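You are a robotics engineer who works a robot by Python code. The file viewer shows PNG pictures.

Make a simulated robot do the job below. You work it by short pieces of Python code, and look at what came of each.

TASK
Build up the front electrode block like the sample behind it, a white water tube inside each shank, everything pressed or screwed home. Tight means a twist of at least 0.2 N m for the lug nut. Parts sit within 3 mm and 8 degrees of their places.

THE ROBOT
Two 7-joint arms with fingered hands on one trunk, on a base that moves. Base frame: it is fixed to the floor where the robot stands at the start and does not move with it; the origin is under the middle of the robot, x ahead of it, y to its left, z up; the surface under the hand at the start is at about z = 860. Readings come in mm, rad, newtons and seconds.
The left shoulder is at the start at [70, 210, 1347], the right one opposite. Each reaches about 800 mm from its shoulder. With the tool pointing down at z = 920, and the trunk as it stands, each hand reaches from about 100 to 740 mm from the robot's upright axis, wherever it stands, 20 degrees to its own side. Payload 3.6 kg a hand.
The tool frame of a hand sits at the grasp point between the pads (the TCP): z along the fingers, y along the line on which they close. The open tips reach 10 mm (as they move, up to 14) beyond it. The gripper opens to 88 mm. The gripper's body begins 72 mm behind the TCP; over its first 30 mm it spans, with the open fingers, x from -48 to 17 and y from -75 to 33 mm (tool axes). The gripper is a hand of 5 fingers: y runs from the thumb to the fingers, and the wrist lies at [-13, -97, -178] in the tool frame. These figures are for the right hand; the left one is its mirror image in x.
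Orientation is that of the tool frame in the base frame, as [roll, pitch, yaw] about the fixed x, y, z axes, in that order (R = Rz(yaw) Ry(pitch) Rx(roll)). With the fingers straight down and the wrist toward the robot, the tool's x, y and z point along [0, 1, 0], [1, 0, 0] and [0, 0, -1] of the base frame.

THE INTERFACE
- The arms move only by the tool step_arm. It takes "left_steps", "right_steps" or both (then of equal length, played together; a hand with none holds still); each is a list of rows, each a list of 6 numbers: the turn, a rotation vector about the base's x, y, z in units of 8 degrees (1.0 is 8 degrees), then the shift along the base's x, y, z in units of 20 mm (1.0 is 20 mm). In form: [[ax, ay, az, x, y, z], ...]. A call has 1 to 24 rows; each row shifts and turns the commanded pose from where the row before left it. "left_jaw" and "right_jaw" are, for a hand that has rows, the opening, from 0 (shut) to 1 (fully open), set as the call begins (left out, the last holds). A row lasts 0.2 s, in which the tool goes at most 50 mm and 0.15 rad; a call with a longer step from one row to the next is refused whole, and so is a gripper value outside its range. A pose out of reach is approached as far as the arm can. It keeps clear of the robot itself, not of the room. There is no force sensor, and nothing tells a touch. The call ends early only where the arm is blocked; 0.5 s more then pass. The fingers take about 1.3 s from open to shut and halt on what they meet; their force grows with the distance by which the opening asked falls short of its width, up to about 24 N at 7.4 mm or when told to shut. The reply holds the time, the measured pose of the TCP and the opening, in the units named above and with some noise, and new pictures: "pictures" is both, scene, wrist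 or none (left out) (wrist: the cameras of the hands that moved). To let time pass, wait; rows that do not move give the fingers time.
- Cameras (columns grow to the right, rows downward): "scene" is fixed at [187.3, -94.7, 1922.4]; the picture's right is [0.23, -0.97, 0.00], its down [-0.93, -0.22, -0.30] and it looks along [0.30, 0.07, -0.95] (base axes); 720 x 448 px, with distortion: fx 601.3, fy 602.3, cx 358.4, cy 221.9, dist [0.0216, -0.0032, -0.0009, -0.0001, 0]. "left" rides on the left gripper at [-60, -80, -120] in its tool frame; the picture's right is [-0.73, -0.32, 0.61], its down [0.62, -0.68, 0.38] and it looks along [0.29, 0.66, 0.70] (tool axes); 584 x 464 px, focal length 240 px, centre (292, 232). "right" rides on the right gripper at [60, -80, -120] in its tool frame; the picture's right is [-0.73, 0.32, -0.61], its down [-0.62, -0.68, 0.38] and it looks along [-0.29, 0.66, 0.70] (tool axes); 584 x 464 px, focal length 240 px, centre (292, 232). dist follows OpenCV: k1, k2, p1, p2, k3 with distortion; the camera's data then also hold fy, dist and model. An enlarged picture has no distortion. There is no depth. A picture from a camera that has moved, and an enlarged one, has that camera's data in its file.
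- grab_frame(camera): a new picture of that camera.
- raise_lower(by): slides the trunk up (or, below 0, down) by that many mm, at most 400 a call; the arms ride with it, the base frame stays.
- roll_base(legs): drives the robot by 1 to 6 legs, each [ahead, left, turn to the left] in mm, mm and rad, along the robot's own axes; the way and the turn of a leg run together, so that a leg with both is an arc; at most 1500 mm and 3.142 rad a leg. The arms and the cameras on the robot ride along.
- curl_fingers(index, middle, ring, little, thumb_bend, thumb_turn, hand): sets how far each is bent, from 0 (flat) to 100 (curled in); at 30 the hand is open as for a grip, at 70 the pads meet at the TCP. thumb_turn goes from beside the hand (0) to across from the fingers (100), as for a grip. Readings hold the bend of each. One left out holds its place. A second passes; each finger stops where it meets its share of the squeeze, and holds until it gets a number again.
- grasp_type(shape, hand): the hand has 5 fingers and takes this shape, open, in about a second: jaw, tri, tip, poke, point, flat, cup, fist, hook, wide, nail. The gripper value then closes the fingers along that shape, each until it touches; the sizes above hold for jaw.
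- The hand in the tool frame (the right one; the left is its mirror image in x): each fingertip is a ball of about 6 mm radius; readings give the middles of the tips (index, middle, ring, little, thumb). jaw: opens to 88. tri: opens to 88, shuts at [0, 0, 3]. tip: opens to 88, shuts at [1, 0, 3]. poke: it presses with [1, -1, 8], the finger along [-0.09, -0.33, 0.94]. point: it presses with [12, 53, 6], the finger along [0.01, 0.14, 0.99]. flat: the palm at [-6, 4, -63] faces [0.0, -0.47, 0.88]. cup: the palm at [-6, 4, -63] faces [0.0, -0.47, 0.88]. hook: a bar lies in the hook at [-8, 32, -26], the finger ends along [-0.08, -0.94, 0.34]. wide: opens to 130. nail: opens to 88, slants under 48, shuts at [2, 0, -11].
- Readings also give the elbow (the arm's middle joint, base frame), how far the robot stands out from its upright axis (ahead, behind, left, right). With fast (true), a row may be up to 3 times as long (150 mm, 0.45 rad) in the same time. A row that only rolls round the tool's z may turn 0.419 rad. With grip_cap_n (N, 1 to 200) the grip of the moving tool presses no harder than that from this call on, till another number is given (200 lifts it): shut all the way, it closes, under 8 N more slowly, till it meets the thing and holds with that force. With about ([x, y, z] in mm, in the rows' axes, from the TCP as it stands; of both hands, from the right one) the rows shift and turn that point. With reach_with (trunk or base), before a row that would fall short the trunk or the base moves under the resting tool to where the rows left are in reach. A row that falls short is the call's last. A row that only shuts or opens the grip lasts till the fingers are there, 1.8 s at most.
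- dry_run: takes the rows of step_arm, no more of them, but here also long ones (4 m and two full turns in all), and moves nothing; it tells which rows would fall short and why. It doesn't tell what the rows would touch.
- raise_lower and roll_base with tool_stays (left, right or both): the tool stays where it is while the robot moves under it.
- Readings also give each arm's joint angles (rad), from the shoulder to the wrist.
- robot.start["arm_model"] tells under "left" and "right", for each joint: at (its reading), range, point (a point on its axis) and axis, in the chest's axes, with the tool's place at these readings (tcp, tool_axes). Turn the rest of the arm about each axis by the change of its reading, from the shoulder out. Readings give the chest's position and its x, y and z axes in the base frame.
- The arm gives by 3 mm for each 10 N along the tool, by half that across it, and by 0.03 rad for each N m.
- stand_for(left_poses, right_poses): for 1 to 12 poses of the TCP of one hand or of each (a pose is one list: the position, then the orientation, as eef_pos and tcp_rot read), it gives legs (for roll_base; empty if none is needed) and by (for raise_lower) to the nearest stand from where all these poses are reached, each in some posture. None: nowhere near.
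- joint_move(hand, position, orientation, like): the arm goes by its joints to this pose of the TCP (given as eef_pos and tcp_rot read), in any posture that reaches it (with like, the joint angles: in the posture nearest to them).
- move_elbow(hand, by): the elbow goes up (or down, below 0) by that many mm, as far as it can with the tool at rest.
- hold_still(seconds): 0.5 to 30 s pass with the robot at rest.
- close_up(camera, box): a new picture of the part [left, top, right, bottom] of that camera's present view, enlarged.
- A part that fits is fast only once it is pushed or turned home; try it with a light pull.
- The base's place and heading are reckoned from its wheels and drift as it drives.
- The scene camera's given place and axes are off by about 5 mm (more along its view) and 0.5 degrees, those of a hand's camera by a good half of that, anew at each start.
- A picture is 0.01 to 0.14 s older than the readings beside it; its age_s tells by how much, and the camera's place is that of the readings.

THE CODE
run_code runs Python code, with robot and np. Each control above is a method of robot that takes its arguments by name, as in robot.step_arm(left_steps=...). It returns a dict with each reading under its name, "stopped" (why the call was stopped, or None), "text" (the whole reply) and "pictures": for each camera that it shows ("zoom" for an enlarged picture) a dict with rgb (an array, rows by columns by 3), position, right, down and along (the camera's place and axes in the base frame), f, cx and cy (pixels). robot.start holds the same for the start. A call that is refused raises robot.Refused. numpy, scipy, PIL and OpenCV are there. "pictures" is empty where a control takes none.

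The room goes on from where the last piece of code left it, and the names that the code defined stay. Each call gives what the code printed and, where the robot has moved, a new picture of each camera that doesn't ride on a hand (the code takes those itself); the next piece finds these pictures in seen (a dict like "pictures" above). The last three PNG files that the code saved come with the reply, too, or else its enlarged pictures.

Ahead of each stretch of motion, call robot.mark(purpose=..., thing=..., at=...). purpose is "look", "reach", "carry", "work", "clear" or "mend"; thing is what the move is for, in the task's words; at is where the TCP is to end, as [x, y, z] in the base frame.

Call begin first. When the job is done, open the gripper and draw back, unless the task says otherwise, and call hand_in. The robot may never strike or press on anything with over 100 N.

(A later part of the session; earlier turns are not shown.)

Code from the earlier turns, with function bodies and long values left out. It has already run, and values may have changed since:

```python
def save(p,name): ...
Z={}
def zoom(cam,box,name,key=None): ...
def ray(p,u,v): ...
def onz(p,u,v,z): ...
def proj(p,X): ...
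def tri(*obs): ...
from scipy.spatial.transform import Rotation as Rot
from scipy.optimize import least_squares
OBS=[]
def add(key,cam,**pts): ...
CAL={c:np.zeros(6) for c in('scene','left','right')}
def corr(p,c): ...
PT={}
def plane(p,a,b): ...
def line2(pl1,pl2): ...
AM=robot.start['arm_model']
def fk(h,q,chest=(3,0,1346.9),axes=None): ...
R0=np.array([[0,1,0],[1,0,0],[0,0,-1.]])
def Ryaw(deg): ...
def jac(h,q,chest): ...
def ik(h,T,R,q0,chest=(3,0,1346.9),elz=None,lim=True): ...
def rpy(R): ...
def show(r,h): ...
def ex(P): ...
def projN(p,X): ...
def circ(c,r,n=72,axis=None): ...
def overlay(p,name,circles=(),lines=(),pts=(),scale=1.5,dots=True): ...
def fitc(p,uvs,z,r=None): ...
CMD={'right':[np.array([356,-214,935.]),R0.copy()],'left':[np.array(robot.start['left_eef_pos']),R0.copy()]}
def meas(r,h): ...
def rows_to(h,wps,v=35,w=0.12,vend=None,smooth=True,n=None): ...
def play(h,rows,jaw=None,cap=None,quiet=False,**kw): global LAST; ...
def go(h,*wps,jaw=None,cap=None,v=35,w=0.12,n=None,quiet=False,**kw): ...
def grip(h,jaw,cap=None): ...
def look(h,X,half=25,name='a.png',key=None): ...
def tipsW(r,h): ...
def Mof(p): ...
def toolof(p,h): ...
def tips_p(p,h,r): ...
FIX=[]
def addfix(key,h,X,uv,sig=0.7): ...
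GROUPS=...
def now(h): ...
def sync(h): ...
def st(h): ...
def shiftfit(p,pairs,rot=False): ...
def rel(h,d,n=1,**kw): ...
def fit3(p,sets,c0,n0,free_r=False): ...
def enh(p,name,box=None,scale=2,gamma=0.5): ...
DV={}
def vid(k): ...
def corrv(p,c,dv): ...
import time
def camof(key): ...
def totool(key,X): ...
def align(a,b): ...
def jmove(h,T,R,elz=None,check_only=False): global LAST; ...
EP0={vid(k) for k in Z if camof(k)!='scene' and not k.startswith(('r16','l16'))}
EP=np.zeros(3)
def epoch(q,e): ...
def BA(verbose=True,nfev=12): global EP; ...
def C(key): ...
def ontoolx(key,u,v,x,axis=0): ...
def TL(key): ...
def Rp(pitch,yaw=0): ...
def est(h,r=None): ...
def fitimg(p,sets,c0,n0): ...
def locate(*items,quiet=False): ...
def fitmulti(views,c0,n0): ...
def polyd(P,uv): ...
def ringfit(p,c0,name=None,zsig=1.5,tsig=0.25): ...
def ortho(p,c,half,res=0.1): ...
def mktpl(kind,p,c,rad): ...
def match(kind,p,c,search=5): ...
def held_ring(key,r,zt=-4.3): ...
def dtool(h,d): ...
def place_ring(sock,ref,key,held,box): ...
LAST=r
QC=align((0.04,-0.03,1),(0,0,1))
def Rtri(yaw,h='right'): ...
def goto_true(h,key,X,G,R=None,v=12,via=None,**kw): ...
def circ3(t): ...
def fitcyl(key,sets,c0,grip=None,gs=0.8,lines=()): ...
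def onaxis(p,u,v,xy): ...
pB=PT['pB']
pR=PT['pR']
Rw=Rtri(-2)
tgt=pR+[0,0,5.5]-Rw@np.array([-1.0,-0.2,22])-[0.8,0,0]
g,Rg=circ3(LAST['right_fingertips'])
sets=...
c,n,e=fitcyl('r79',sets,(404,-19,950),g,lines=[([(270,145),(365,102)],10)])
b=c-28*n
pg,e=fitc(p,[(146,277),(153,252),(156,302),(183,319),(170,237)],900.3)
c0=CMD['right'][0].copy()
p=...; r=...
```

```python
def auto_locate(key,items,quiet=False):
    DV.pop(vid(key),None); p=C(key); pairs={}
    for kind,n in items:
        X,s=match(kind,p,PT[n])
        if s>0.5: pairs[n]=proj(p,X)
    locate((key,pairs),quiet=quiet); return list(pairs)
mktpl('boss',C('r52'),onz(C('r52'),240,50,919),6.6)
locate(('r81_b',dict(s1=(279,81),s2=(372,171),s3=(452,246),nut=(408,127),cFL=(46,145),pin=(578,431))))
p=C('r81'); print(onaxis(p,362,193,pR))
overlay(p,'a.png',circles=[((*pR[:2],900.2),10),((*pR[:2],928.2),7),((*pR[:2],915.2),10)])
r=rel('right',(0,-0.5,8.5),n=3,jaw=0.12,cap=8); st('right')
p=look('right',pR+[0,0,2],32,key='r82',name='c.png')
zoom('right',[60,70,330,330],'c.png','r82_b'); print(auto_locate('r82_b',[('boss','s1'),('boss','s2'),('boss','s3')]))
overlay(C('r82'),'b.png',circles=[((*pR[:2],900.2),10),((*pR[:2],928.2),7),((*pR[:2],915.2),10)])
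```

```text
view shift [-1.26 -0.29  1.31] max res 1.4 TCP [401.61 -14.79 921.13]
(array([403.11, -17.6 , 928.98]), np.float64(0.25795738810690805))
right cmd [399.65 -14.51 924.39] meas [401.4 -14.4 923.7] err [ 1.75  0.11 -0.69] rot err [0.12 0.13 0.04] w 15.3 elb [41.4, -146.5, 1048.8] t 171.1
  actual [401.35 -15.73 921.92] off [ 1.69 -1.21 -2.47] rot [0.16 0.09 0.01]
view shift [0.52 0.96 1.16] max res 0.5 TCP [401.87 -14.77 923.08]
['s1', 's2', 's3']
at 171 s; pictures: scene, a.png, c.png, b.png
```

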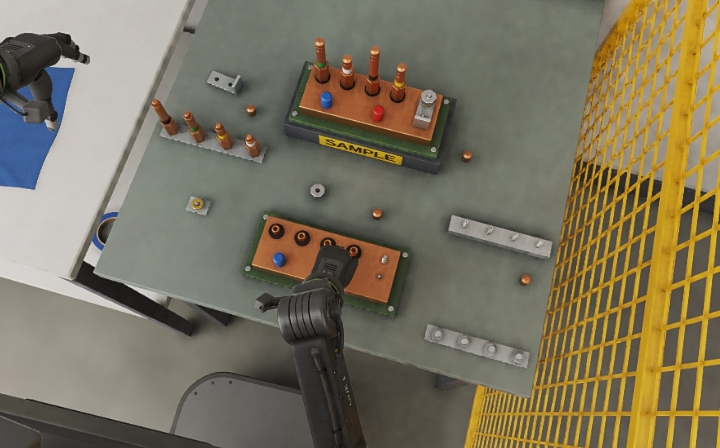

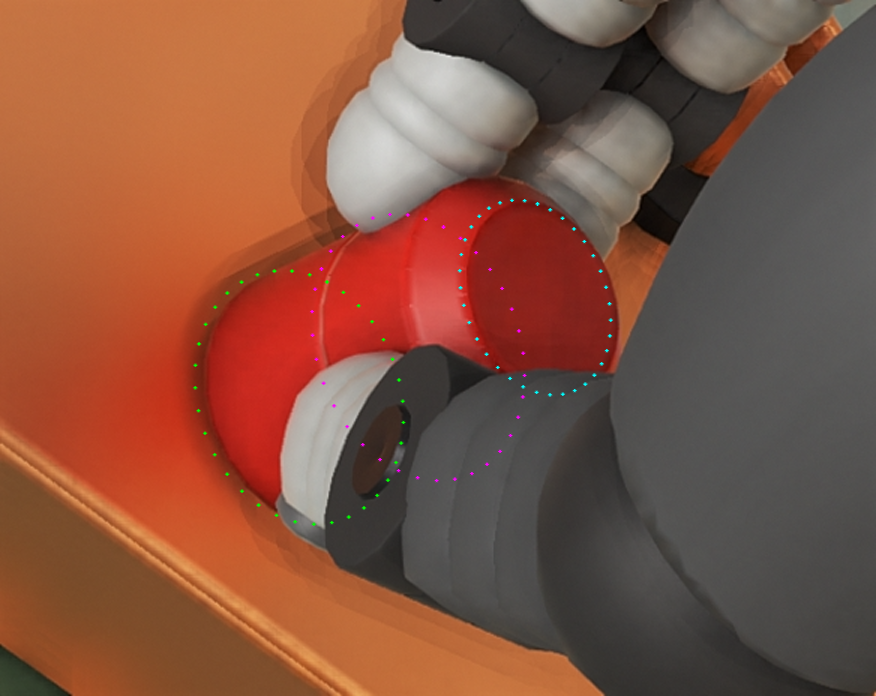

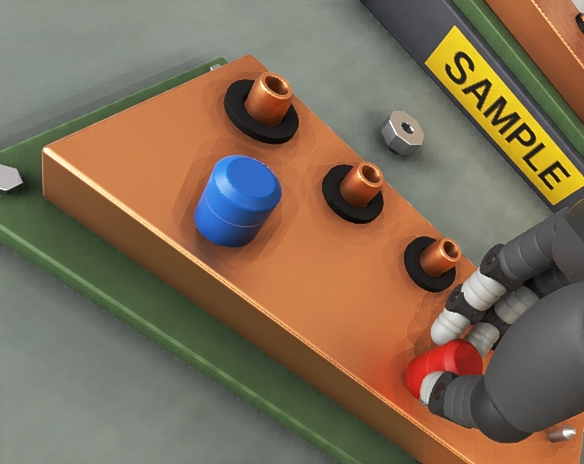

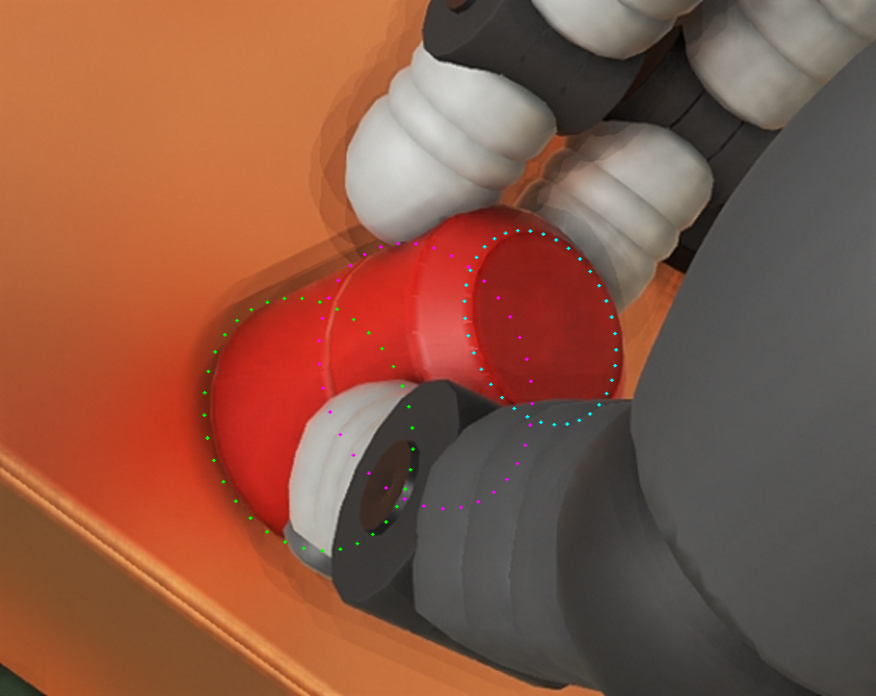

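```python
robot.mark(purpose='clear',thing='red cap',at=[490,-230,965])
r=grip('right',0.34,cap=200)
c0=CMD['right'][0].copy()
r=go('right',c0+[0,0,24],((425,-80,965),Rtri(-6)),((500,-235,965),Rtri(-12)),v=42)
zoom('scene',[198,60,258,105],'a.png','s83')
zoom('left',[345,185,400,235],'b.png','l83')
zoom('scene',[405,80,450,135],'c.png','s83_s')
```

```text
right cmd [399.65 -14.51 924.39] meas [400.7 -13.8 926.5] err [1.05 0.71 2.11] rot err [ 0.12  0.08 -0.08] w 29.2 elb [41.4, -146.5, 1048.8] t 172.7
  tips [[6.6, 20.8, 1.9], [-8.0, 20.1, 2.4], [-21.3, -6.5, -46.9], [-30.8, -7.2, -53.9], [-0.4, -21.4, 3.2]]
right cmd [ 500. -235.  965.] meas [ 501.2 -235.2  964.6] err [ 1.2 -0.2 -0.4] rot err [ 0.11  0.23 -0.23] w 29.2 elb [111.3, -238.6, 1084.5] t 175.2
at 175 s; pictures: scene, a.png, b.png, c.png
```

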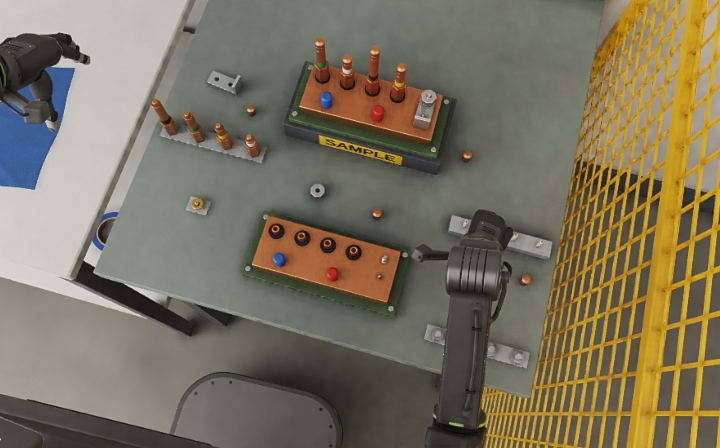

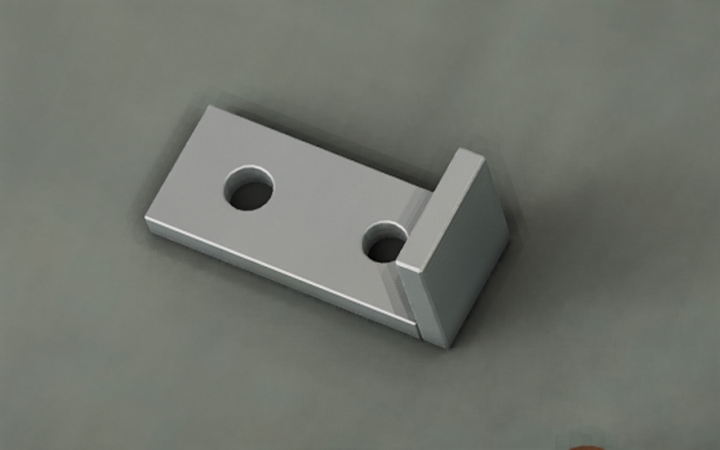

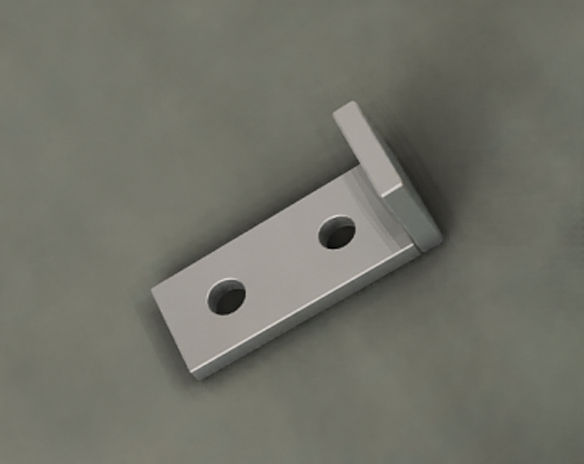

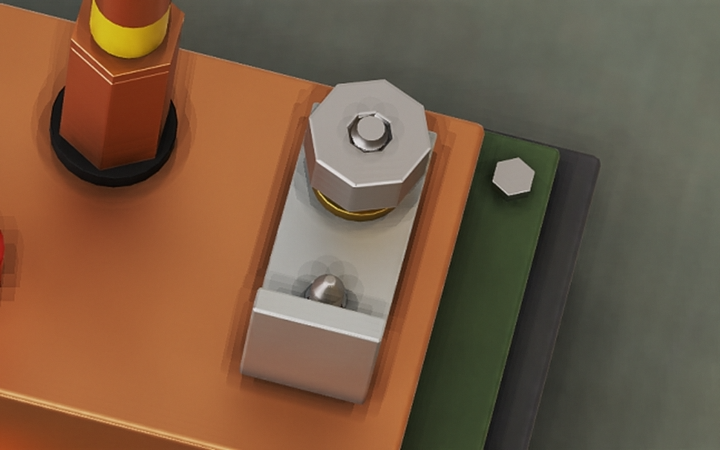

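```python
locate(('l83',dict(h1=(226,296),h2=(336,232),lg1=(151,291),lg2=(192,371))))
ps,pl=C('s83'),C('l83')
for n,a,b in [('h1',(249,188),(226,296)),('h2',(386,243),(336,232)),('lg1',(209,105),(151,291)),('lg2',(145,217),(192,371)),('tab in far',(459,148),(333,112)),('tab out far',(485,157),(354,100)),('tab in near',(396,262),(383,196)),('tab out near',(420,271),(403,185)),('foot out near',(447,349),(444,242))]:
    print(n,tri((ps,*a),(pl,*b)), onz(ps,*a,866.3).round(1))
def Rlug(yaw,lean): return Rot.from_euler('z',yaw,degrees=True).as_matrix()@R0@Rot.from_euler('y',lean,degrees=True).as_matrix()
print(Rlug(80,30)[:,2],Rlug(-2,30)[:,2])
qL=np.array(LAST['left_joint angles'])
for dx,dz in ((0,-150),(0,-250),(60,-100),(60,-200)):
  ch=np.array([2.4+dx,129,1347.5+dz])
  for lean in (0,25,40):
    out=[]
    for T,R in (((735,262,880),Rlug(80,lean)),((406,-96,920),Rlug(-2,lean))):
        best=None
        for q0 in (qL,np.array([0.5,0.5,-0.5,1.3,0,-1,0.5]),np.array([0.5,0.5,0.5,1.3,0,-1,-0.5])):
            q,e,el=ik('left',np.array(T,float),R,q0,chest=ch); er=np.degrees(np.linalg.norm(Rot.from_matrix(fk('left',q,ch)[1]@R.T).as_rotvec()))
            if best is None or e+er<best[0]-0.05: best=(e+er,q,el)
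        out.append((round(best[0],1),best[1].round(1).tolist(),best[2].round().tolist()))
    print(dx,dz,lean,out)
```

```text
view shift [0.32 0.07 0.24] max res 0.4 TCP [ 497.27  350.09 1215.81]
h1 (array([743.7, 303.2, 865.8]), [0.1, 0.1]) [743.4 303.  866.3]
h2 (array([738.8, 273.8, 865. ]), [0.2, 0.2]) [737.9 273.2 866.3]
lg1 (array([760.2, 316.8, 864.6]), [0.1, 0.1]) [759.4 316.2 866.3]
lg2 (array([732.2, 320.8, 866.4]), [0.1, 0.1]) [732.4 320.9 866.3]
tab in far (array([748.7, 257.1, 890.4]), [0.2, 0.2]) [761.7 265.4 866.3]
tab out far (array([748.3, 251.9, 889.6]), [0.1, 0.1]) [760.9 259.9 866.3]
tab in near (array([722. , 261.8, 889.8]), [0.0, 0.0]) [734.3 270.1 866.3]
tab out near (array([721.6, 257. , 889.1]), [0.1, 0.1]) [733.5 265.  866.3]
foot out near (array([721.5, 257.1, 859.7]), [0.0, 0.0]) [718.2 254.9 866.3]
[-0.49  0.09 -0.87] [ 0.02  0.5  -0.87]
0 -150 0 [(np.float64(57.6), [1.2, -0.2, -0.0, 0.2, -0.7, -1.4, 1.7], [360.0, 262.0, 1132.0]), (np.float64(0.0), [1.6, -0.4, -1.9, 1.4, 1.0, -1.4, 1.9], [342.0, 195.0, 1191.0])]
0 -150 25 [(np.float64(113.8), [1.4, -0.4, 2.2, 0.3, -2.9, -1.4, 1.5], [360.0, 254.0, 1143.0]), (np.float64(63.5), [1.7, -0.4, -2.0, 1.4, 1.2, -1.4, 1.7], [340.0, 195.0, 1227.0])]
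0 -150 40 [(np.float64(146.1), [1.5, -0.4, 2.2, 0.4, -2.9, -1.4, 1.3], [358.0, 241.0, 1151.0]), (np.float64(129.6), [0.1, -0.4, -1.0, 1.5, -1.1, -1.4, 0.4], [100.0, 197.0, 926.0])]
0 -250 0 [(np.float64(46.2), [1.5, -0.4, 1.7, 0.2, -2.3, -1.4, 1.6], [366.0, 260.0, 1078.0]), (np.float64(0.0), [1.9, -0.4, -1.8, 1.5, 1.3, -1.4, 1.9], [333.0, 201.0, 1176.0])]
0 -250 25 [(np.float64(102.0), [1.6, -0.4, 2.3, 0.4, -2.9, -1.4, 1.4], [361.0, 240.0, 1097.0]), (np.float64(59.1), [2.1, -0.4, -1.9, 1.5, 1.5, -1.4, 1.6], [314.0, 194.0, 1216.0])]
0 -250 40 [(np.float64(135.6), [1.6, -0.4, 2.2, 0.5, -2.9, -1.4, 1.2], [361.0, 240.0, 1097.0]), (np.float64(97.8), [2.1, -0.4, -2.0, 1.5, 1.6, -1.4, 1.5], [305.0, 195.0, 1234.0])]
60 -100 0 [(np.float64(23.5), [1.1, -0.3, 0.0, 0.2, -0.8, -1.4, 1.8], [411.0, 256.0, 1154.0]), (np.float64(14.2), [1.5, -0.4, -2.0, 1.5, 0.9, -1.4, 2.1], [399.0, 195.0, 1214.0])]
60 -100 25 [(np.float64(80.1), [1.4, -0.4, 2.2, 0.3, -2.9, -1.4, 1.5], [413.0, 248.0, 1169.0]), (np.float64(91.0), [-0.1, -0.4, -1.0, 1.6, -1.0, -1.4, 0.7], [117.0, 196.0, 975.0])]
60 -100 40 [(np.float64(112.7), [1.4, -0.4, 2.2, 0.4, -2.9, -1.4, 1.4], [412.0, 240.0, 1176.0]), (np.float64(117.5), [-0.2, -0.4, -1.1, 1.5, -1.3, -1.4, 0.5], [101.0, 196.0, 976.0])]
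60 -200 0 [(np.float64(5.5), [1.5, -0.4, 2.1, 0.2, -2.8, -1.4, 1.7], [422.0, 253.0, 1102.0]), (np.float64(11.0), [1.8, -0.4, -1.9, 1.6, 1.2, -1.4, 2.1], [394.0, 193.0, 1210.0])]
60 -200 25 [(np.float64(64.4), [1.5, -0.4, 2.3, 0.4, -2.9, -1.4, 1.4], [420.0, 239.0, 1124.0]), (np.float64(72.7), [2.0, -0.4, -1.9, 1.6, 1.4, -1.4, 1.8], [383.0, 194.0, 1246.0])]
60 -200 40 [(np.float64(101.9), [1.6, -0.4, 2.3, 0.5, -2.9, -1.4, 1.2], [420.0, 239.0, 1125.0]), (np.float64(146.7), [-0.3, -0.4, -1.1, 1.8, -1.4, -1.4, 0.3], [72.0, 195.0, 882.0])]
at 175 s; pictures: none, as the robot has not moved
```

```python
def Rlug(yaw,lean): return Rot.from_euler('z',yaw,degrees=True).as_matrix()@R0@Rot.from_euler('y',-lean,degrees=True).as_matrix()
print(Rlug(80,30)[:,2],Rlug(-2,30)[:,2])
for dx,dz in ((0,0),(0,-100),(0,-180),(50,-100)):
  ch=np.array([2.4+dx,129,1347.5+dz])
  for lean in (25,35,45):
    out=[]
    for T,R in (((735,257,882),Rlug(80,lean)),((404,-96,925),Rlug(-2,lean))):
        best=None
        for q0 in (np.array([0.5,0.5,0.5,1.0,0,-1,0.5]),):
            q,e,el=ik('left',np.array(T,float),R,q0,chest=ch); er=np.degrees(np.linalg.norm(Rot.from_matrix(fk('left',q,ch)[1]@R.T).as_rotvec()))
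            if best is None or e+er<best[0]-0.05: best=(e+er,q,el)
        out.append((float(round(best[0],1)),best[1].round(1).tolist(),best[2].round().tolist()))
    print(dx,dz,lean,out)
```

```text
[ 0.49 -0.09 -0.87] [-0.02 -0.5  -0.87]
0 0 25 [(56.3, [1.0, -0.2, -0.6, 0.2, -0.4, -0.9, 2.3], [330.0, 268.0, 1201.0]), (0.0, [0.0, -0.4, -0.7, 1.4, -0.4, -0.9, 0.9], [104.0, 201.0, 1074.0])]
0 0 35 [(45.2, [0.9, -0.2, -0.6, 0.2, -0.5, -0.9, 2.5], [325.0, 268.0, 1191.0]), (0.0, [-0.0, -0.4, -0.6, 1.4, -0.3, -0.8, 0.8], [83.0, 203.0, 1072.0])]
0 0 45 [(38.8, [0.9, -0.2, -0.7, 0.2, -0.7, -0.8, 2.7], [318.0, 268.0, 1180.0]), (0.0, [-0.1, -0.4, -0.5, 1.4, -0.1, -0.6, 0.6], [71.0, 205.0, 1070.0])]
0 -100 25 [(19.2, [1.1, -0.2, -0.5, 0.2, -0.4, -1.1, 2.1], [348.0, 260.0, 1143.0]), (0.0, [0.1, -0.4, -0.8, 1.6, -0.4, -1.3, 0.9], [128.0, 199.0, 980.0])]
0 -100 35 [(4.1, [1.1, -0.2, -0.5, 0.2, -0.5, -1.0, 2.3], [343.0, 259.0, 1132.0]), (0.0, [0.0, -0.4, -0.7, 1.7, -0.3, -1.1, 0.9], [99.0, 201.0, 974.0])]
0 -100 45 [(0.0, [0.9, -0.2, -0.2, 0.5, -1.0, -0.9, 2.4], [316.0, 265.0, 1078.0]), (0.0, [-0.1, -0.4, -0.7, 1.7, -0.1, -1.0, 0.8], [78.0, 203.0, 971.0])]
0 -180 25 [(0.0, [1.2, -0.3, -0.1, 0.2, -0.7, -1.2, 2.0], [358.0, 256.0, 1101.0]), (19.6, [0.2, -0.4, -0.9, 1.8, -0.3, -1.4, 0.9], [153.0, 198.0, 907.0])]
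0 -180 35 [(0.0, [0.9, -0.3, -0.1, 0.7, -0.8, -1.2, 1.9], [325.0, 256.0, 1017.0]), (0.0, [0.8, -0.1, -1.3, 1.8, 0.2, -1.4, 1.7], [290.0, 292.0, 958.0])]
0 -180 45 [(0.0, [0.8, -0.3, -0.1, 0.9, -0.9, -1.1, 2.0], [302.0, 255.0, 984.0]), (0.0, [0.1, -0.4, -0.8, 1.9, -0.2, -1.2, 0.9], [114.0, 201.0, 896.0])]
50 -100 25 [(0.0, [0.8, -0.3, -0.1, 0.7, -0.8, -1.3, 1.9], [352.0, 254.0, 1065.0]), (0.0, [-0.0, -0.4, -0.9, 1.7, -0.5, -1.3, 0.9], [130.0, 198.0, 974.0])]
50 -100 35 [(0.0, [0.7, -0.3, -0.1, 0.9, -0.9, -1.2, 2.0], [324.0, 253.0, 1034.0]), (0.0, [-0.1, -0.4, -0.8, 1.8, -0.4, -1.1, 0.9], [107.0, 207.0, 970.0])]
50 -100 45 [(0.0, [0.6, -0.3, -0.1, 1.0, -1.0, -1.0, 2.1], [302.0, 255.0, 1014.0]), (0.0, [-0.2, -0.3, -0.8, 1.8, -0.2, -1.0, 0.8], [89.0, 216.0, 967.0])]
at 175 s; pictures: none, as the robot has not moved
```

```python
P1=[735,257,882,*rpy(Rlug(80,28))]; P1u=[725,255,960,*rpy(Rlug(75,28))]; P2=[404,-96,925,*rpy(Rlug(-2,28))]; P2u=[404,-96,965,*rpy(Rlug(-2,28))]
P3=[691,218,875,*rpy(Ryaw(0))]; P4=[693,-206,875,*rpy(Ryaw(0))]
print(robot.stand_for(left_poses=[P1])['text'])
print(robot.stand_for(left_poses=[P1,P1u,P2,P2u,P3],right_poses=[P4])['text'])
for dx in (90,105,120):
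  ch=np.array([2.4+dx,129,1347.5])
  for T,R in (((735,257,882),Rlug(80,28)),((404,-96,925),Rlug(-2,28)),((404,-96,965),Rlug(-2,28)),((450,-98,915),Ryaw(-30)),((450,-98,915),Ryaw(-90)),((450,-98,915),Ryaw(-150))):
    q,e,el=ik('left',np.array(T,float),R,np.array([0.5,0.5,0.5,1.0,0,-1,0.5]),chest=ch); print(dx,T,round(e,1),q.round(1),el.round())
p=C('s0'); print(onz(p,231,323,0),onz(p,215,320,0))
zoom('scene',[150,280,300,448],'a.png','s84')
```

```text
legs: [[150.0, -75.0, 0.0]]
by: -100.0
legs: [[225.0, -75.0, 0.0]]
by: 0.0
90 (735, 257, 882) 0.0 [ 0.6 -0.2 -0.1  0.7 -0.9 -1.1  2.1] [ 361.  260. 1129.]
90 (404, -96, 925) 0.0 [-0.3 -0.4 -0.8  1.6 -0.6 -0.9  0.9] [ 102.  207. 1075.]
90 (404, -96, 965) 0.0 [-0.2 -0.4 -0.9  1.7 -0.6 -1.   0.9] [ 112.  212. 1071.]
90 (450, -98, 915) 0.0 [ 0.1 -0.4 -0.9  1.4 -0.4 -1.1  0.4] [ 201.  198. 1077.]
90 (450, -98, 915) 0.0 [ 0.3 -0.3 -0.8  1.2  0.5 -1.2 -0.8] [ 270.  219. 1086.]
90 (450, -98, 915) 179.3 [ 1.  -0.4  2.6  0.4 -1.7 -1.3  3. ] [ 386.  234. 1167.]
105 (735, 257, 882) 0.0 [ 0.6 -0.3 -0.1  0.8 -0.9 -1.1  2.1] [ 355.  257. 1112.]
105 (404, -96, 925) 0.0 [-0.3 -0.4 -0.8  1.6 -0.6 -0.9  0.9] [ 106.  211. 1076.]
105 (404, -96, 965) 0.0 [-0.3 -0.3 -0.9  1.7 -0.6 -1.   0.9] [ 116.  216. 1071.]
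105 (450, -98, 915) 0.0 [ 0.  -0.4 -0.9  1.4 -0.5 -1.1  0.4] [ 203.  199. 1075.]
105 (450, -98, 915) 0.0 [ 0.3 -0.3 -0.9  1.3  0.5 -1.2 -0.7] [ 279.  227. 1081.]
105 (450, -98, 915) 182.3 [ 1.  -0.4  2.6  0.4 -1.7 -1.3  3. ] [ 396.  234. 1162.]
120 (735, 257, 882) 0.0 [ 0.5 -0.3 -0.1  0.9 -0.9 -1.1  2. ] [ 350.  255. 1099.]
120 (404, -96, 925) 0.0 [-0.4 -0.3 -0.9  1.6 -0.6 -0.9  1. ] [ 111.  215. 1077.]
120 (404, -96, 965) 0.0 [-0.3 -0.3 -1.   1.8 -0.6 -1.   1. ] [ 120.  220. 1072.]
120 (450, -98, 915) 0.0 [ 0.  -0.4 -1.   1.4 -0.5 -1.2  0.5] [ 208.  202. 1072.]
120 (450, -98, 915) 0.0 [ 0.3 -0.3 -0.9  1.3  0.4 -1.2 -0.7] [ 288.  233. 1076.]
120 (450, -98, 915) 185.3 [ 0.9 -0.4  2.6  0.4 -1.7 -1.3  3. ] [ 406.  234. 1155.]
[371.69 333.32   0.  ] [369.25 385.24   0.  ]
at 175 s; pictures: scene, a.png
```

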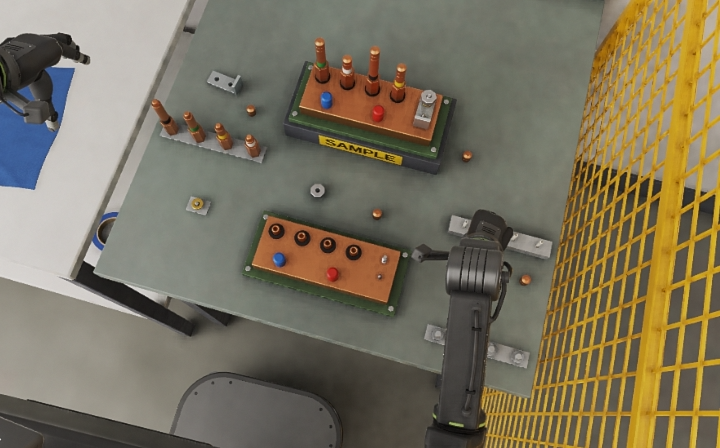

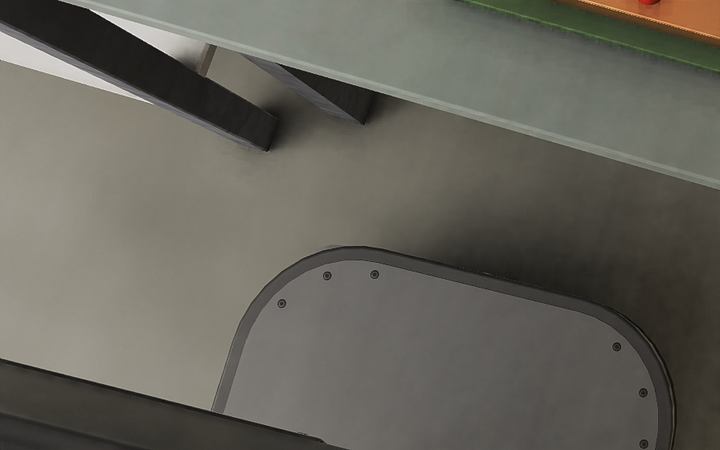

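```python
def sf(h,*poses):
    try:
        r=robot.stand_for(**{h+'_poses':[[*map(float,T),*rpy(R)] for T,R in poses]}); return r.get('legs'),r.get('by')
    except Exception as e: return str(e)[:100]
for nm,h,ps_ in [('src 80/28','left',[((735,257,882),Rlug(80,28))]),('src 80/0','left',[((735,257,882),Rlug(80,0))]),('dst -2/28','left',[((404,-96,925),Rlug(-2,28))]),('dst -2/0','left',[((404,-96,925),Rlug(-2,0))]),
  ('src -10','left',[((738,278,865),Ryaw(-10))]),('dst -92','left',[((422,-97,905),Ryaw(-92))]),('dst -92 up','left',[((422,-97,945),Ryaw(-92))]),('stud -45','left',[((450,-98,915),Ryaw(-45))]),('cap1','left',[((691,218,875),Ryaw(0))]),('cap3','right',[((693,-206,875),Ryaw(0))]),
  ('R src 80/0','right',[((735,257,882),Rlug(80,0))]),('R src 80/25','right',[((735,257,882),Rlug(80,25))]),('R dst -2/25','right',[((404,-96,925),Rlug(-2,25))]),
  ('s4 shank','left',[((452,-43,940),Ryaw(-30)),((452,-43,1010),Ryaw(-30))]),('shanks','left',[((615,300,900),Ryaw(0))]),('washer','left',[((483,260,865),Ryaw(0))])]:
    print(nm,sf(h,*ps_))
```

```text
src 80/28 ([[150.0, -75.0, 0.0]], -100.0)
src 80/0 ([[225.0, -75.0, 0.0]], -100.0)
dst -2/28 ([], -100.0)
dst -2/0 ([[75.0, -75.0, 0.0]], 0.0)
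src -10 ([[150.0, 0.0, 0.0]], -100.0)
dst -92 ([[75.0, -75.0, 0.0]], 0.0)
dst -92 up ([[75.0, -75.0, 0.0]], 0.0)
stud -45 ([[75.0, -75.0, 0.0]], 0.0)
cap1 ([[150.0, -75.0, 0.0]], 0.0)
cap3 ([[150.0, -75.0, 0.0]], 0.0)
R src 80/0 ([[150.0, 0.0, 0.0], [0.0, 0.0, 0.524]], -200.0)
R src 80/25 ([[150.0, 0.0, 0.0], [0.0, 0.0, 0.262]], -200.0)
R dst -2/25 ([], 0.0)
s4 shank ([], -100.0)
shanks ([], -100.0)
washer ([], 0.0)
at 175 s; pictures: scene
```

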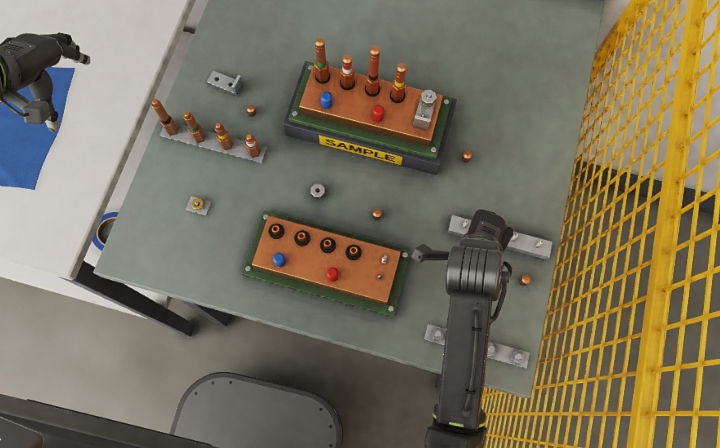

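```python
def longrows(p,R,wps):
    out=[]
    for T,R2 in wps:
        T=np.array(T,float); out.append([*map(float,np.degrees(Rot.from_matrix(R2@R.T).as_rotvec())/8),*map(float,(T-p)/20)]); p,R=T,R2
    return out
def dry(h,wps,shift=(0,0,0)):
    p,R=meas(LAST,h); r=robot.dry_run(**{h+'_steps':longrows(p,R,[(np.array(T,float)-shift,R2) for T,R2 in wps])}); return r['text'].split('\n')[:-1]
path=[((660,290,1060),Rlug(35,15)),((730,257,950),Rlug(80,28)),((735,257,882),Rlug(80,28)),((730,245,960),Rlug(76,28)),((560,100,1000),Rlug(35,28)),((404,-96,965),Rlug(-2,28)),((404,-96,922),Rlug(-2,28))]
for sh in [(100,0,0),(120,-30,0),(120,-60,0),(150,-60,0),(100,-40,-60)]:
    print(sh,dry('left',path,np.array(sh)))
```

```text
(100, 0, 0) ['left hand would fall short: row 1, 2, 3, 4, 5, 6, 7 (row 1: joint 1, 2 at its end (1 is at the shoulder); short by 26.0 mm and 0.087 rad; another posture of the arm reaches the last pose; with reach_with the robot looks for a place from which the rows are in reach)']
(120, -30, 0) ['left hand would fall short: row 2, 3, 4, 5, 6, 7 (row 2: joint 1, 2 at its end (1 is at the shoulder); short by 134.0 mm and 0.803 rad; another posture of the arm reaches the last pose; with reach_with the robot looks for a place from which the rows are in reach)']
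(120, -60, 0) ['left hand would fall short: row 2, 3, 4, 5, 6, 7 (row 2: joint 1, 2 at its end (1 is at the shoulder); short by 120.0 mm and 0.716 rad; another posture of the arm reaches the last pose; with reach_with the robot looks for a place from which the rows are in reach)']
(150, -60, 0) ['left hand would fall short: row 2, 3, 4, 5, 6, 7 (row 2: joint 1, 2 at its end (1 is at the shoulder); short by 112.0 mm and 0.681 rad; another posture of the arm reaches the last pose; with reach_with the robot looks for a place from which the rows are in reach)']
(100, -40, -60) ['left hand would fall short: row 2, 3, 4, 5, 6, 7 (row 2: joint 1, 2 at its end (1 is at the shoulder); short by 104.0 mm and 0.628 rad; another posture of the arm reaches the last pose; with reach_with the robot looks for a place from which the rows are in reach)']
at 175 s; pictures: scene
```

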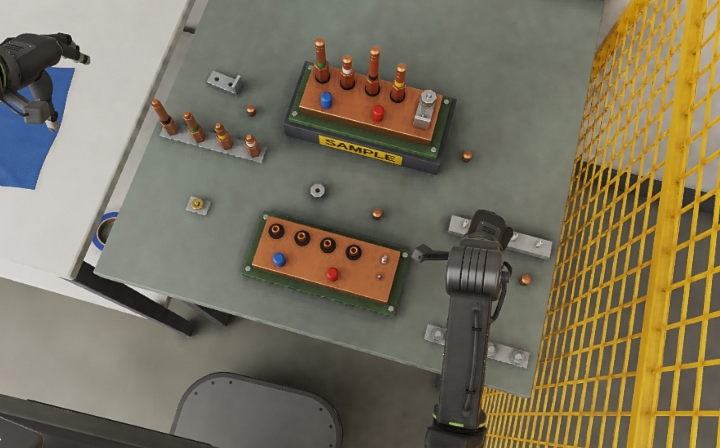

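```python
def reach(h,T,R,sh):
    t=' '.join(dry(h,[(T,R)],np.array(sh)))
    return 'ok' if 'every row' in t or t=='' else ('posture' if 'another posture of the arm reaches' in t else t[t.find('rad;')+4:][:90])
for sh in [(100,0,0),(120,0,0),(120,-30,0),(120,-60,0),(150,-60,0)]:
    print(sh,[reach('left',T,R,sh) for T,R in [((735,257,882),Rlug(80,28)),((730,250,960),Rlug(78,28)),((404,-96,922),Rlug(-2,28)),((404,-96,965),Rlug(-2,28)),((450,-98,905),Ryaw(-45)),((691,218,875),Ryaw(0))]],reach('right',(693,-206,875),Ryaw(0),sh))
```

```text
(100, 0, 0) ['posture', 'posture', 'posture', 'posture', 'posture', 'posture'] ok
(120, 0, 0) ['posture', 'posture', 'posture', 'posture', 'posture', 'posture'] ok
(120, -30, 0) ['posture', 'posture', 'posture', 'posture', 'posture', 'posture'] ok
(120, -60, 0) ['posture', 'posture', 'posture', 'posture', 'posture', 'posture'] ok
(150, -60, 0) ['posture', 'posture', 'posture', 'posture', 'posture', 'posture'] ok
at 175 s; pictures: scene
```

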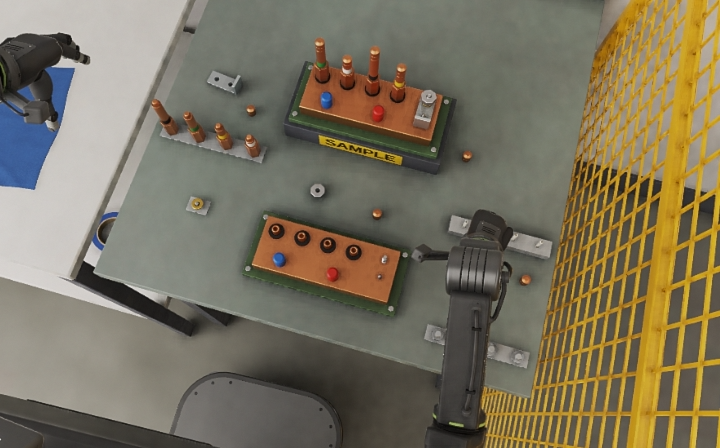

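```python
robot.mark(purpose='reach',thing='lug',at=[735,257,884])
r=robot.roll_base(legs=[[110,-20,0]]); LAST=r; print(r['robot x, y, heading'],r['stopped']); show(r,'right'); show(r,'left')
r=robot.grasp_type(shape='tri',hand='left'); LAST=r
qL=np.array(LAST['left_joint angles']); CH=np.array(LAST['chest position'])
Tpre=np.array([722,257,945.]); Rpre=Rlug(80,28)
for ez in (None,1130,1160):
    q,e,el=ik('left',Tpre,Rpre,np.array([0.6,-0.1,-0.1,0.8,-0.9,-1.1,2.1]),chest=CH,elz=ez); print(q,e,el)
    print([tuple(fk('left',qL+(q-qL)*s,CH)[0].round().astype(int).tolist()) for s in np.linspace(0,1,9)])
r=robot.grab_frame(camera='right'); Z['r85']=r['pictures']['right']; save(Z['r85'],'a.png')
r=robot.grab_frame(camera='left'); Z['l85']=r['pictures']['left']; save(Z['l85'],'b.png')
```

```text
[107.8, 110.4, -0.007] None
right pos [605.1, -255.1, 966.2] rot [3.114, 0.039, 1.353] w 29.2 elb [215.7, -254.1, 1085.0] t 177.3 stop None
left pos [601.7, 329.0, 1217.1] rot [-3.141, -0.001, 1.569] w 87.8 elb [318.0, 521.4, 1533.5] t 177.3 stop None
[ 0.43 -0.22 -0.16  1.23 -0.83 -1.32  1.84] 4.722023597022177e-05 [ 327.86  247.32 1087.77]
[(601, 330, 1219), (651, 450, 1266), (659, 573, 1268), (643, 667, 1215), (628, 703, 1121), (631, 669, 1016), (655, 570, 936), (691, 425, 908), (722, 257, 945)]
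[ 0.42 -0.4   0.1   1.23 -1.05 -1.17  1.72] 0.16840677141431887 [ 320.74  202.98 1100.32]
[(601, 330, 1219), (657, 444, 1280), (668, 572, 1295), (650, 676, 1249), (631, 724, 1154), (630, 696, 1040), (653, 595, 948), (690, 439, 911), (722, 257, 945)]
[ 0.42 -0.4   0.1   1.23 -1.05 -1.17  1.72] 0.33864090893616566 [ 320.98  202.99 1100.45]
[(601, 330, 1219), (657, 444, 1280), (668, 572, 1295), (650, 677, 1250), (631, 724, 1154), (630, 696, 1040), (653, 595, 948), (691, 440, 911), (722, 257, 945)]
at 178 s; pictures: scene, a.png, b.png
```

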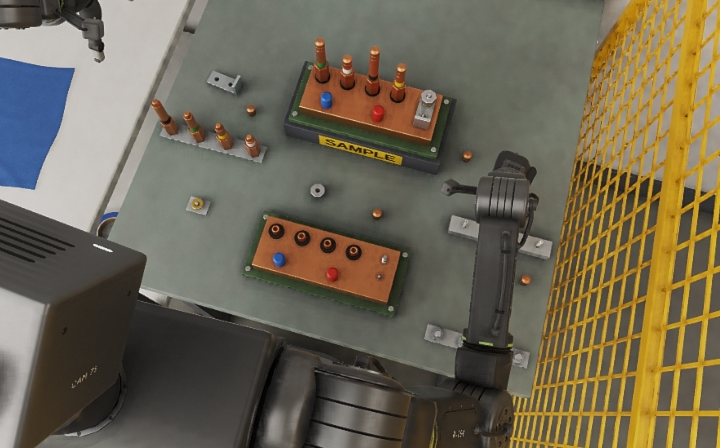

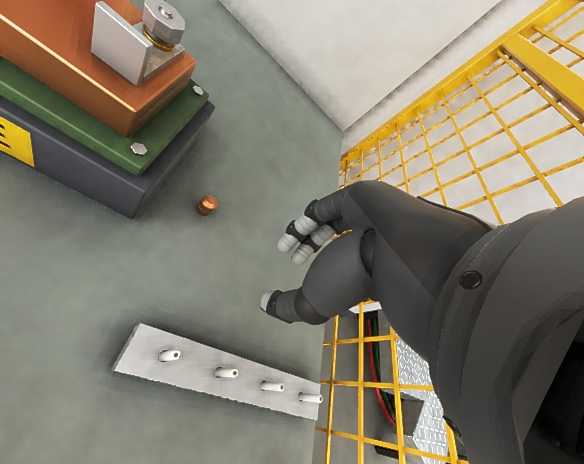

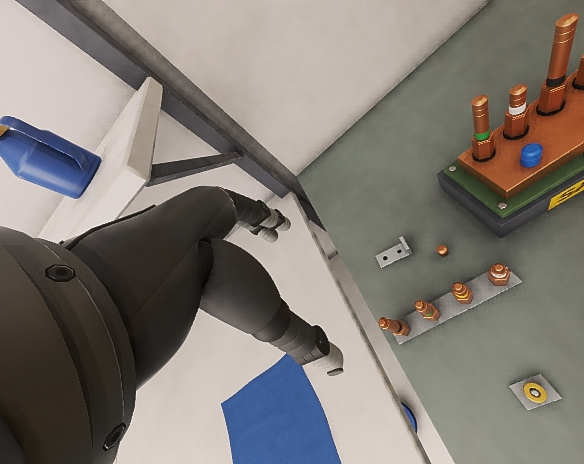

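```python
zoom('right',[90,0,260,230],'a.png','r85_a')
zoom('right',[100,305,335,440],'b.png','r85_b')
zoom('left',[365,160,584,420],'c.png','l85_a')
```

```text
at 178 s; pictures: a.png, b.png, c.png
```

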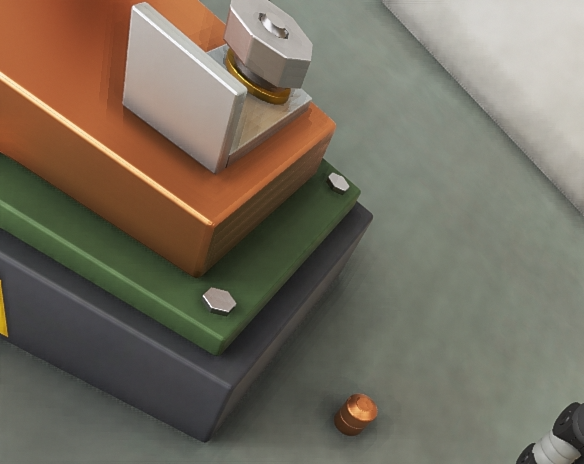

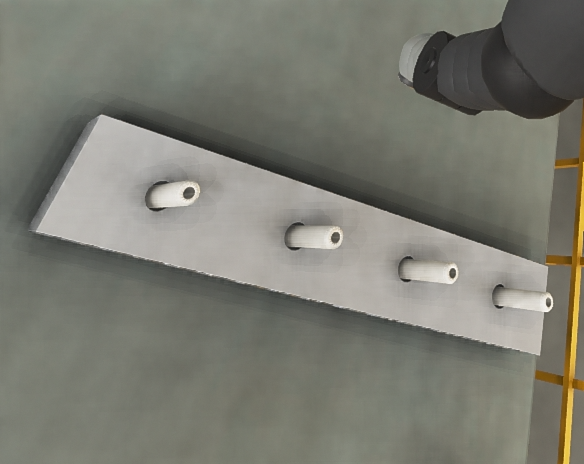

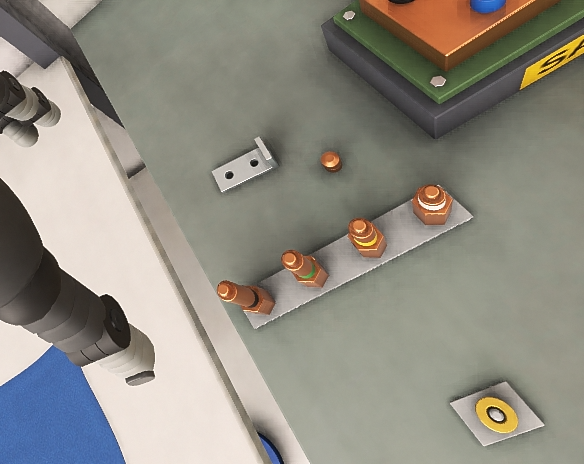

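```python
VE={}
for k in Z:
    if camof(k)!='scene': VE[vid(k)]=0 if vid(k) in EP0 else (2 if k.startswith(('r85','l85')) else 1)
EPS=np.array([EP,np.zeros(3)])
add('r85_a','right',SbFR=(219,300),SbBR=(339,182),ScFR=(213,223),cap3=(363,405),Snut=(273,22))
add('r85_b','right',t1=(189,193),t2=(336,237),t3=(453,273),t4=(549,302),rk1=(101,114))
add('l85_a','left',SbBL=(349,15),SbFL=(438,81),cap1=(330,158),h1=(229,175),h2=(253,163),tk=(224,289),tg=(290,258),ty=(359,226),tw=(432,193),wpeg=(497,415),w1=(449,402),w2=(507,381),w3=(544,425),w4=(484,446),st2=(473,216),st3=(255,328))
add('r69_b','right',bBR=(95,161),t1=(393,148),t2=(452,197),rk1=(339,131),cap3=(395,46))
add('r77_b','right',cap2=(41,303),t1=(441,418),t2=(497,449),SbFR=(388,145))
add('r79_b','right',s1=(250,119),s2=(341,200),s3=(419,268),nut=(385,146),cFL=(27,188),pin=(539,442))
def ep_of(k): return VE.get(vid(k),2) if camof(k)!='scene' else 2
def BA(verbose=True,nfev=10):
    global EPS
    names=sorted({o[2] for o in OBS})
    names=[n for n in names if len({tuple(np.round(Z[o[0]]['position'],-1)) for o in OBS if o[2]==n})>1]
    obs=[o for o in OBS if o[2] in names]
    cams=['scene','left','right']
    X0=[PT[n] if n in PT else tri(*[(C(o[0]),o[3],o[4]) for o in obs if o[2]==n])[0] for n in names]
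    views=sorted({vid(o[0]) for o in obs if o[1]!='scene'})
    nv=len(views); b0=24+6*nv
    x0=np.concatenate([CAL[c] for c in cams]+[EPS.ravel()]+[DV.get(v,np.zeros(6)) for v in views]+X0)
    sig={'scene':[.0087]*3+[7,7,10],'left':[.005]*3+[3,3,7],'right':[.005]*3+[3,3,7]}
    keys=sorted({(o[0],o[1]) for o in obs}); vi={k:(views.index(vid(k)) if c!='scene' else None) for k,c in keys}
    ek={k:ep_of(k) for k,c in keys}
    slim={k:{a:b for a,b in Z[k].items() if a!='rgb'} for k in {o[0] for o in obs}|{o[0] for o in FIX}}
    byk={k:(np.array([names.index(o[2]) for o in obs if o[0]==k]),np.array([o[3:5] for o in obs if o[0]==k],float)) for k,c in keys}
    order=[o for k,c in keys for o in obs if o[0]==k]; cache={}
    def cam(k,cc,d,E):
        e=E[ek[k]] if ek.get(k,2)<2 else None
        key=(k,cc.tobytes(),None if d is None else d.tobytes(),None if e is None else e.tobytes())
        if key not in cache:
            q=corrv(slim[k],cc,d); cache[key]=q if e is None else epoch(q,e)
        return cache[key]
    FX=[o for o in FIX if o[1]!='scene']; gi=[[names.index(n) for n in grp if n in names] for grp in GROUPS]
    def f(x):
        Cc={c:x[6*i:6*i+6] for i,c in enumerate(cams)}; E=x[18:24].reshape(2,3); D=x[24:b0].reshape(-1,6); P=x[b0:].reshape(-1,3); r=[]
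        for k,c in keys:
            q=cam(k,Cc[c],None if c=='scene' else D[vi[k]],E); i,uv=byk[k]
            r.append(((projN(q,P[i])-uv)/np.hypot(1.2,q['f']*0.0002)).ravel())
        for k,c,X,uv,sg in FX:
            key=('f',k,Cc[c].tobytes())
            if key not in cache: cache[key]=corr(slim[k],Cc[c])
            q=cache[key]; r.append((proj(q,X)-uv)*((X-q['position'])@q['along'])/q['f']/sg)
        for c in cams: r.append(Cc[c]/sig[c])
        r.append((E/[4,4,.005]).ravel()); r.append((D/np.array([.0008]*3+[.8,.8,.8])).ravel())
        for g in gi:
            if len(g)>1: r.append((P[g,2]-P[g,2].mean())/0.15)
        return np.concatenate(r)
    s=least_squares(f,x0,loss='soft_l1',f_scale=2,x_scale=np.concatenate([[.001]*3+[1]*3]*3+[[1,1,.001]]*2+[[.001]*3+[1]*3]*nv+[np.ones(3*len(names))]),max_nfev=nfev)
    x=s.x; EPS=x[18:24].reshape(2,3)
    for i,c in enumerate(cams): CAL[c]=x[6*i:6*i+6]
    for i,v in enumerate(views): DV[v]=x[24+6*i:30+6*i]
    for i,n in enumerate(names): PT[n]=x[b0+3*i:b0+3+3*i]
    rr=f(x); r=rr[:2*len(obs)].reshape(-1,2)
    for c in cams: print(c,np.degrees(CAL[c][:3]),CAL[c][3:])
    print('epochs',EPS*[1,1,57.3],'rms',np.sqrt((r**2).mean()))
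    for o,e in zip(order,r):
        if np.linalg.norm(e)>3: print('bad',o,e)
    if verbose:
        for v in views:
            if VE.get(v,2)==2: print('  view',np.array(v),np.degrees(DV[v][:3]),DV[v][3:])
    return names
def C(key):
    cam=camof(key); q=corrv(Z[key],CAL[cam],DV.get(vid(key)) if cam!='scene' else None); e=ep_of(key)
    return epoch(q,EPS[e]) if e<2 else q
def TL(key):
    q=corrv(Z[key],np.zeros(6),DV.get(vid(key))); e=ep_of(key)
    return toolof(epoch(q,EPS[e]) if e<2 else q,camof(key))
t0=time.time(); BA(); print(time.time()-t0); print({k:PT[k].round(1).tolist() for k in ('stud','pin','s1','s4','h1','h2','t1','t4','tk','tg','ty','tw','wpeg','nut','cap1','cap2','cap3','cap4','cFL','w1')})
```

```text
scene [ 0.02  0.6  -0.14] [7.16 1.99 4.31]
left [-0.18  0.01  0.19] [ 0.88 -2.39 -4.55]
right [-0.11  0.05  0.25] [ 1.15  0.74 -9.1 ]
epochs [[-1.27 -1.64 -0.04]
 [-1.31 -0.11  0.03]] rms 0.6134123642528577
  view [ 523.2  269.2 1337.3] [ 0.   -0.01 -0.01] [ 0.19  0.01 -0.03]
  view [ 539.5 -175.6 1078.6] [-0.   -0.    0.01] [-0.1   0.14  0.49]
3.673689365386963
{'stud': [448.3, -98.0, 928.5], 'pin': [418.1, -96.7, 914.8], 's1': [456.6, 97.9, 918.8], 's4': [450.6, -43.0, 918.8], 'h1': [742.6, 303.7, 865.4], 'h2': [737.3, 274.2, 865.3], 't1': [550.7, -224.6, 904.5], 't4': [544.8, -359.5, 904.5], 'tk': [615.1, 352.5, 975.0], 'tg': [613.2, 297.8, 959.8], 'ty': [610.9, 243.2, 944.6], 'tw': [608.7, 188.5, 929.6], 'wpeg': [481.7, 258.6, 875.8], 'nut': [557.3, 50.7, 878.1], 'cap1': [689.7, 216.7, 880.3], 'cap2': [539.5, -65.8, 880.3], 'cap3': [691.5, -206.5, 880.3], 'cap4': [479.9, -348.2, 880.3], 'cFL': [389.8, 123.7, 899.9], 'w1': [496.0, 278.2, 863.1]}
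at 178 s; pictures: none, as the robot has not moved
```

```python
np.set_printoptions(precision=3,suppress=True)
```

```text
at 178 s; pictures: none, as the robot has not moved
```

```python
r=robot.grab_frame(camera='scene'); save(r['pictures']['scene'],'a.png')
print(r['text'][:3000])
z=zoom('scene',[60,0,660,373],'b.png')
r2=robot.grab_frame(camera='left'); save(r2['pictures']['left'],'c.png')
print(QC, Rtri(0,'left'), Rlug(80,28), AM['left']['range'])
```

```text
taken
[[ 0.999  0.001 -0.04 ]
 [ 0.001  1.     0.03 ]
 [ 0.04  -0.03   0.999]] [[-0.001  1.     0.03 ]
 [ 0.999 -0.001  0.04 ]
 [ 0.04   0.03  -0.999]] [[-0.87   0.174  0.462]
 [ 0.153  0.985 -0.082]
 [-0.469  0.    -0.883]] [[-1.15192, 2.96706], [-0.40143, 2.56563], [-2.56563, 2.56563], [0.03491, 2.51327], [-2.86234, 2.86234], [-1.41372, 1.41372], [-3.00197, 3.00197]]
at 178 s; pictures: a.png, b.png, c.png
```

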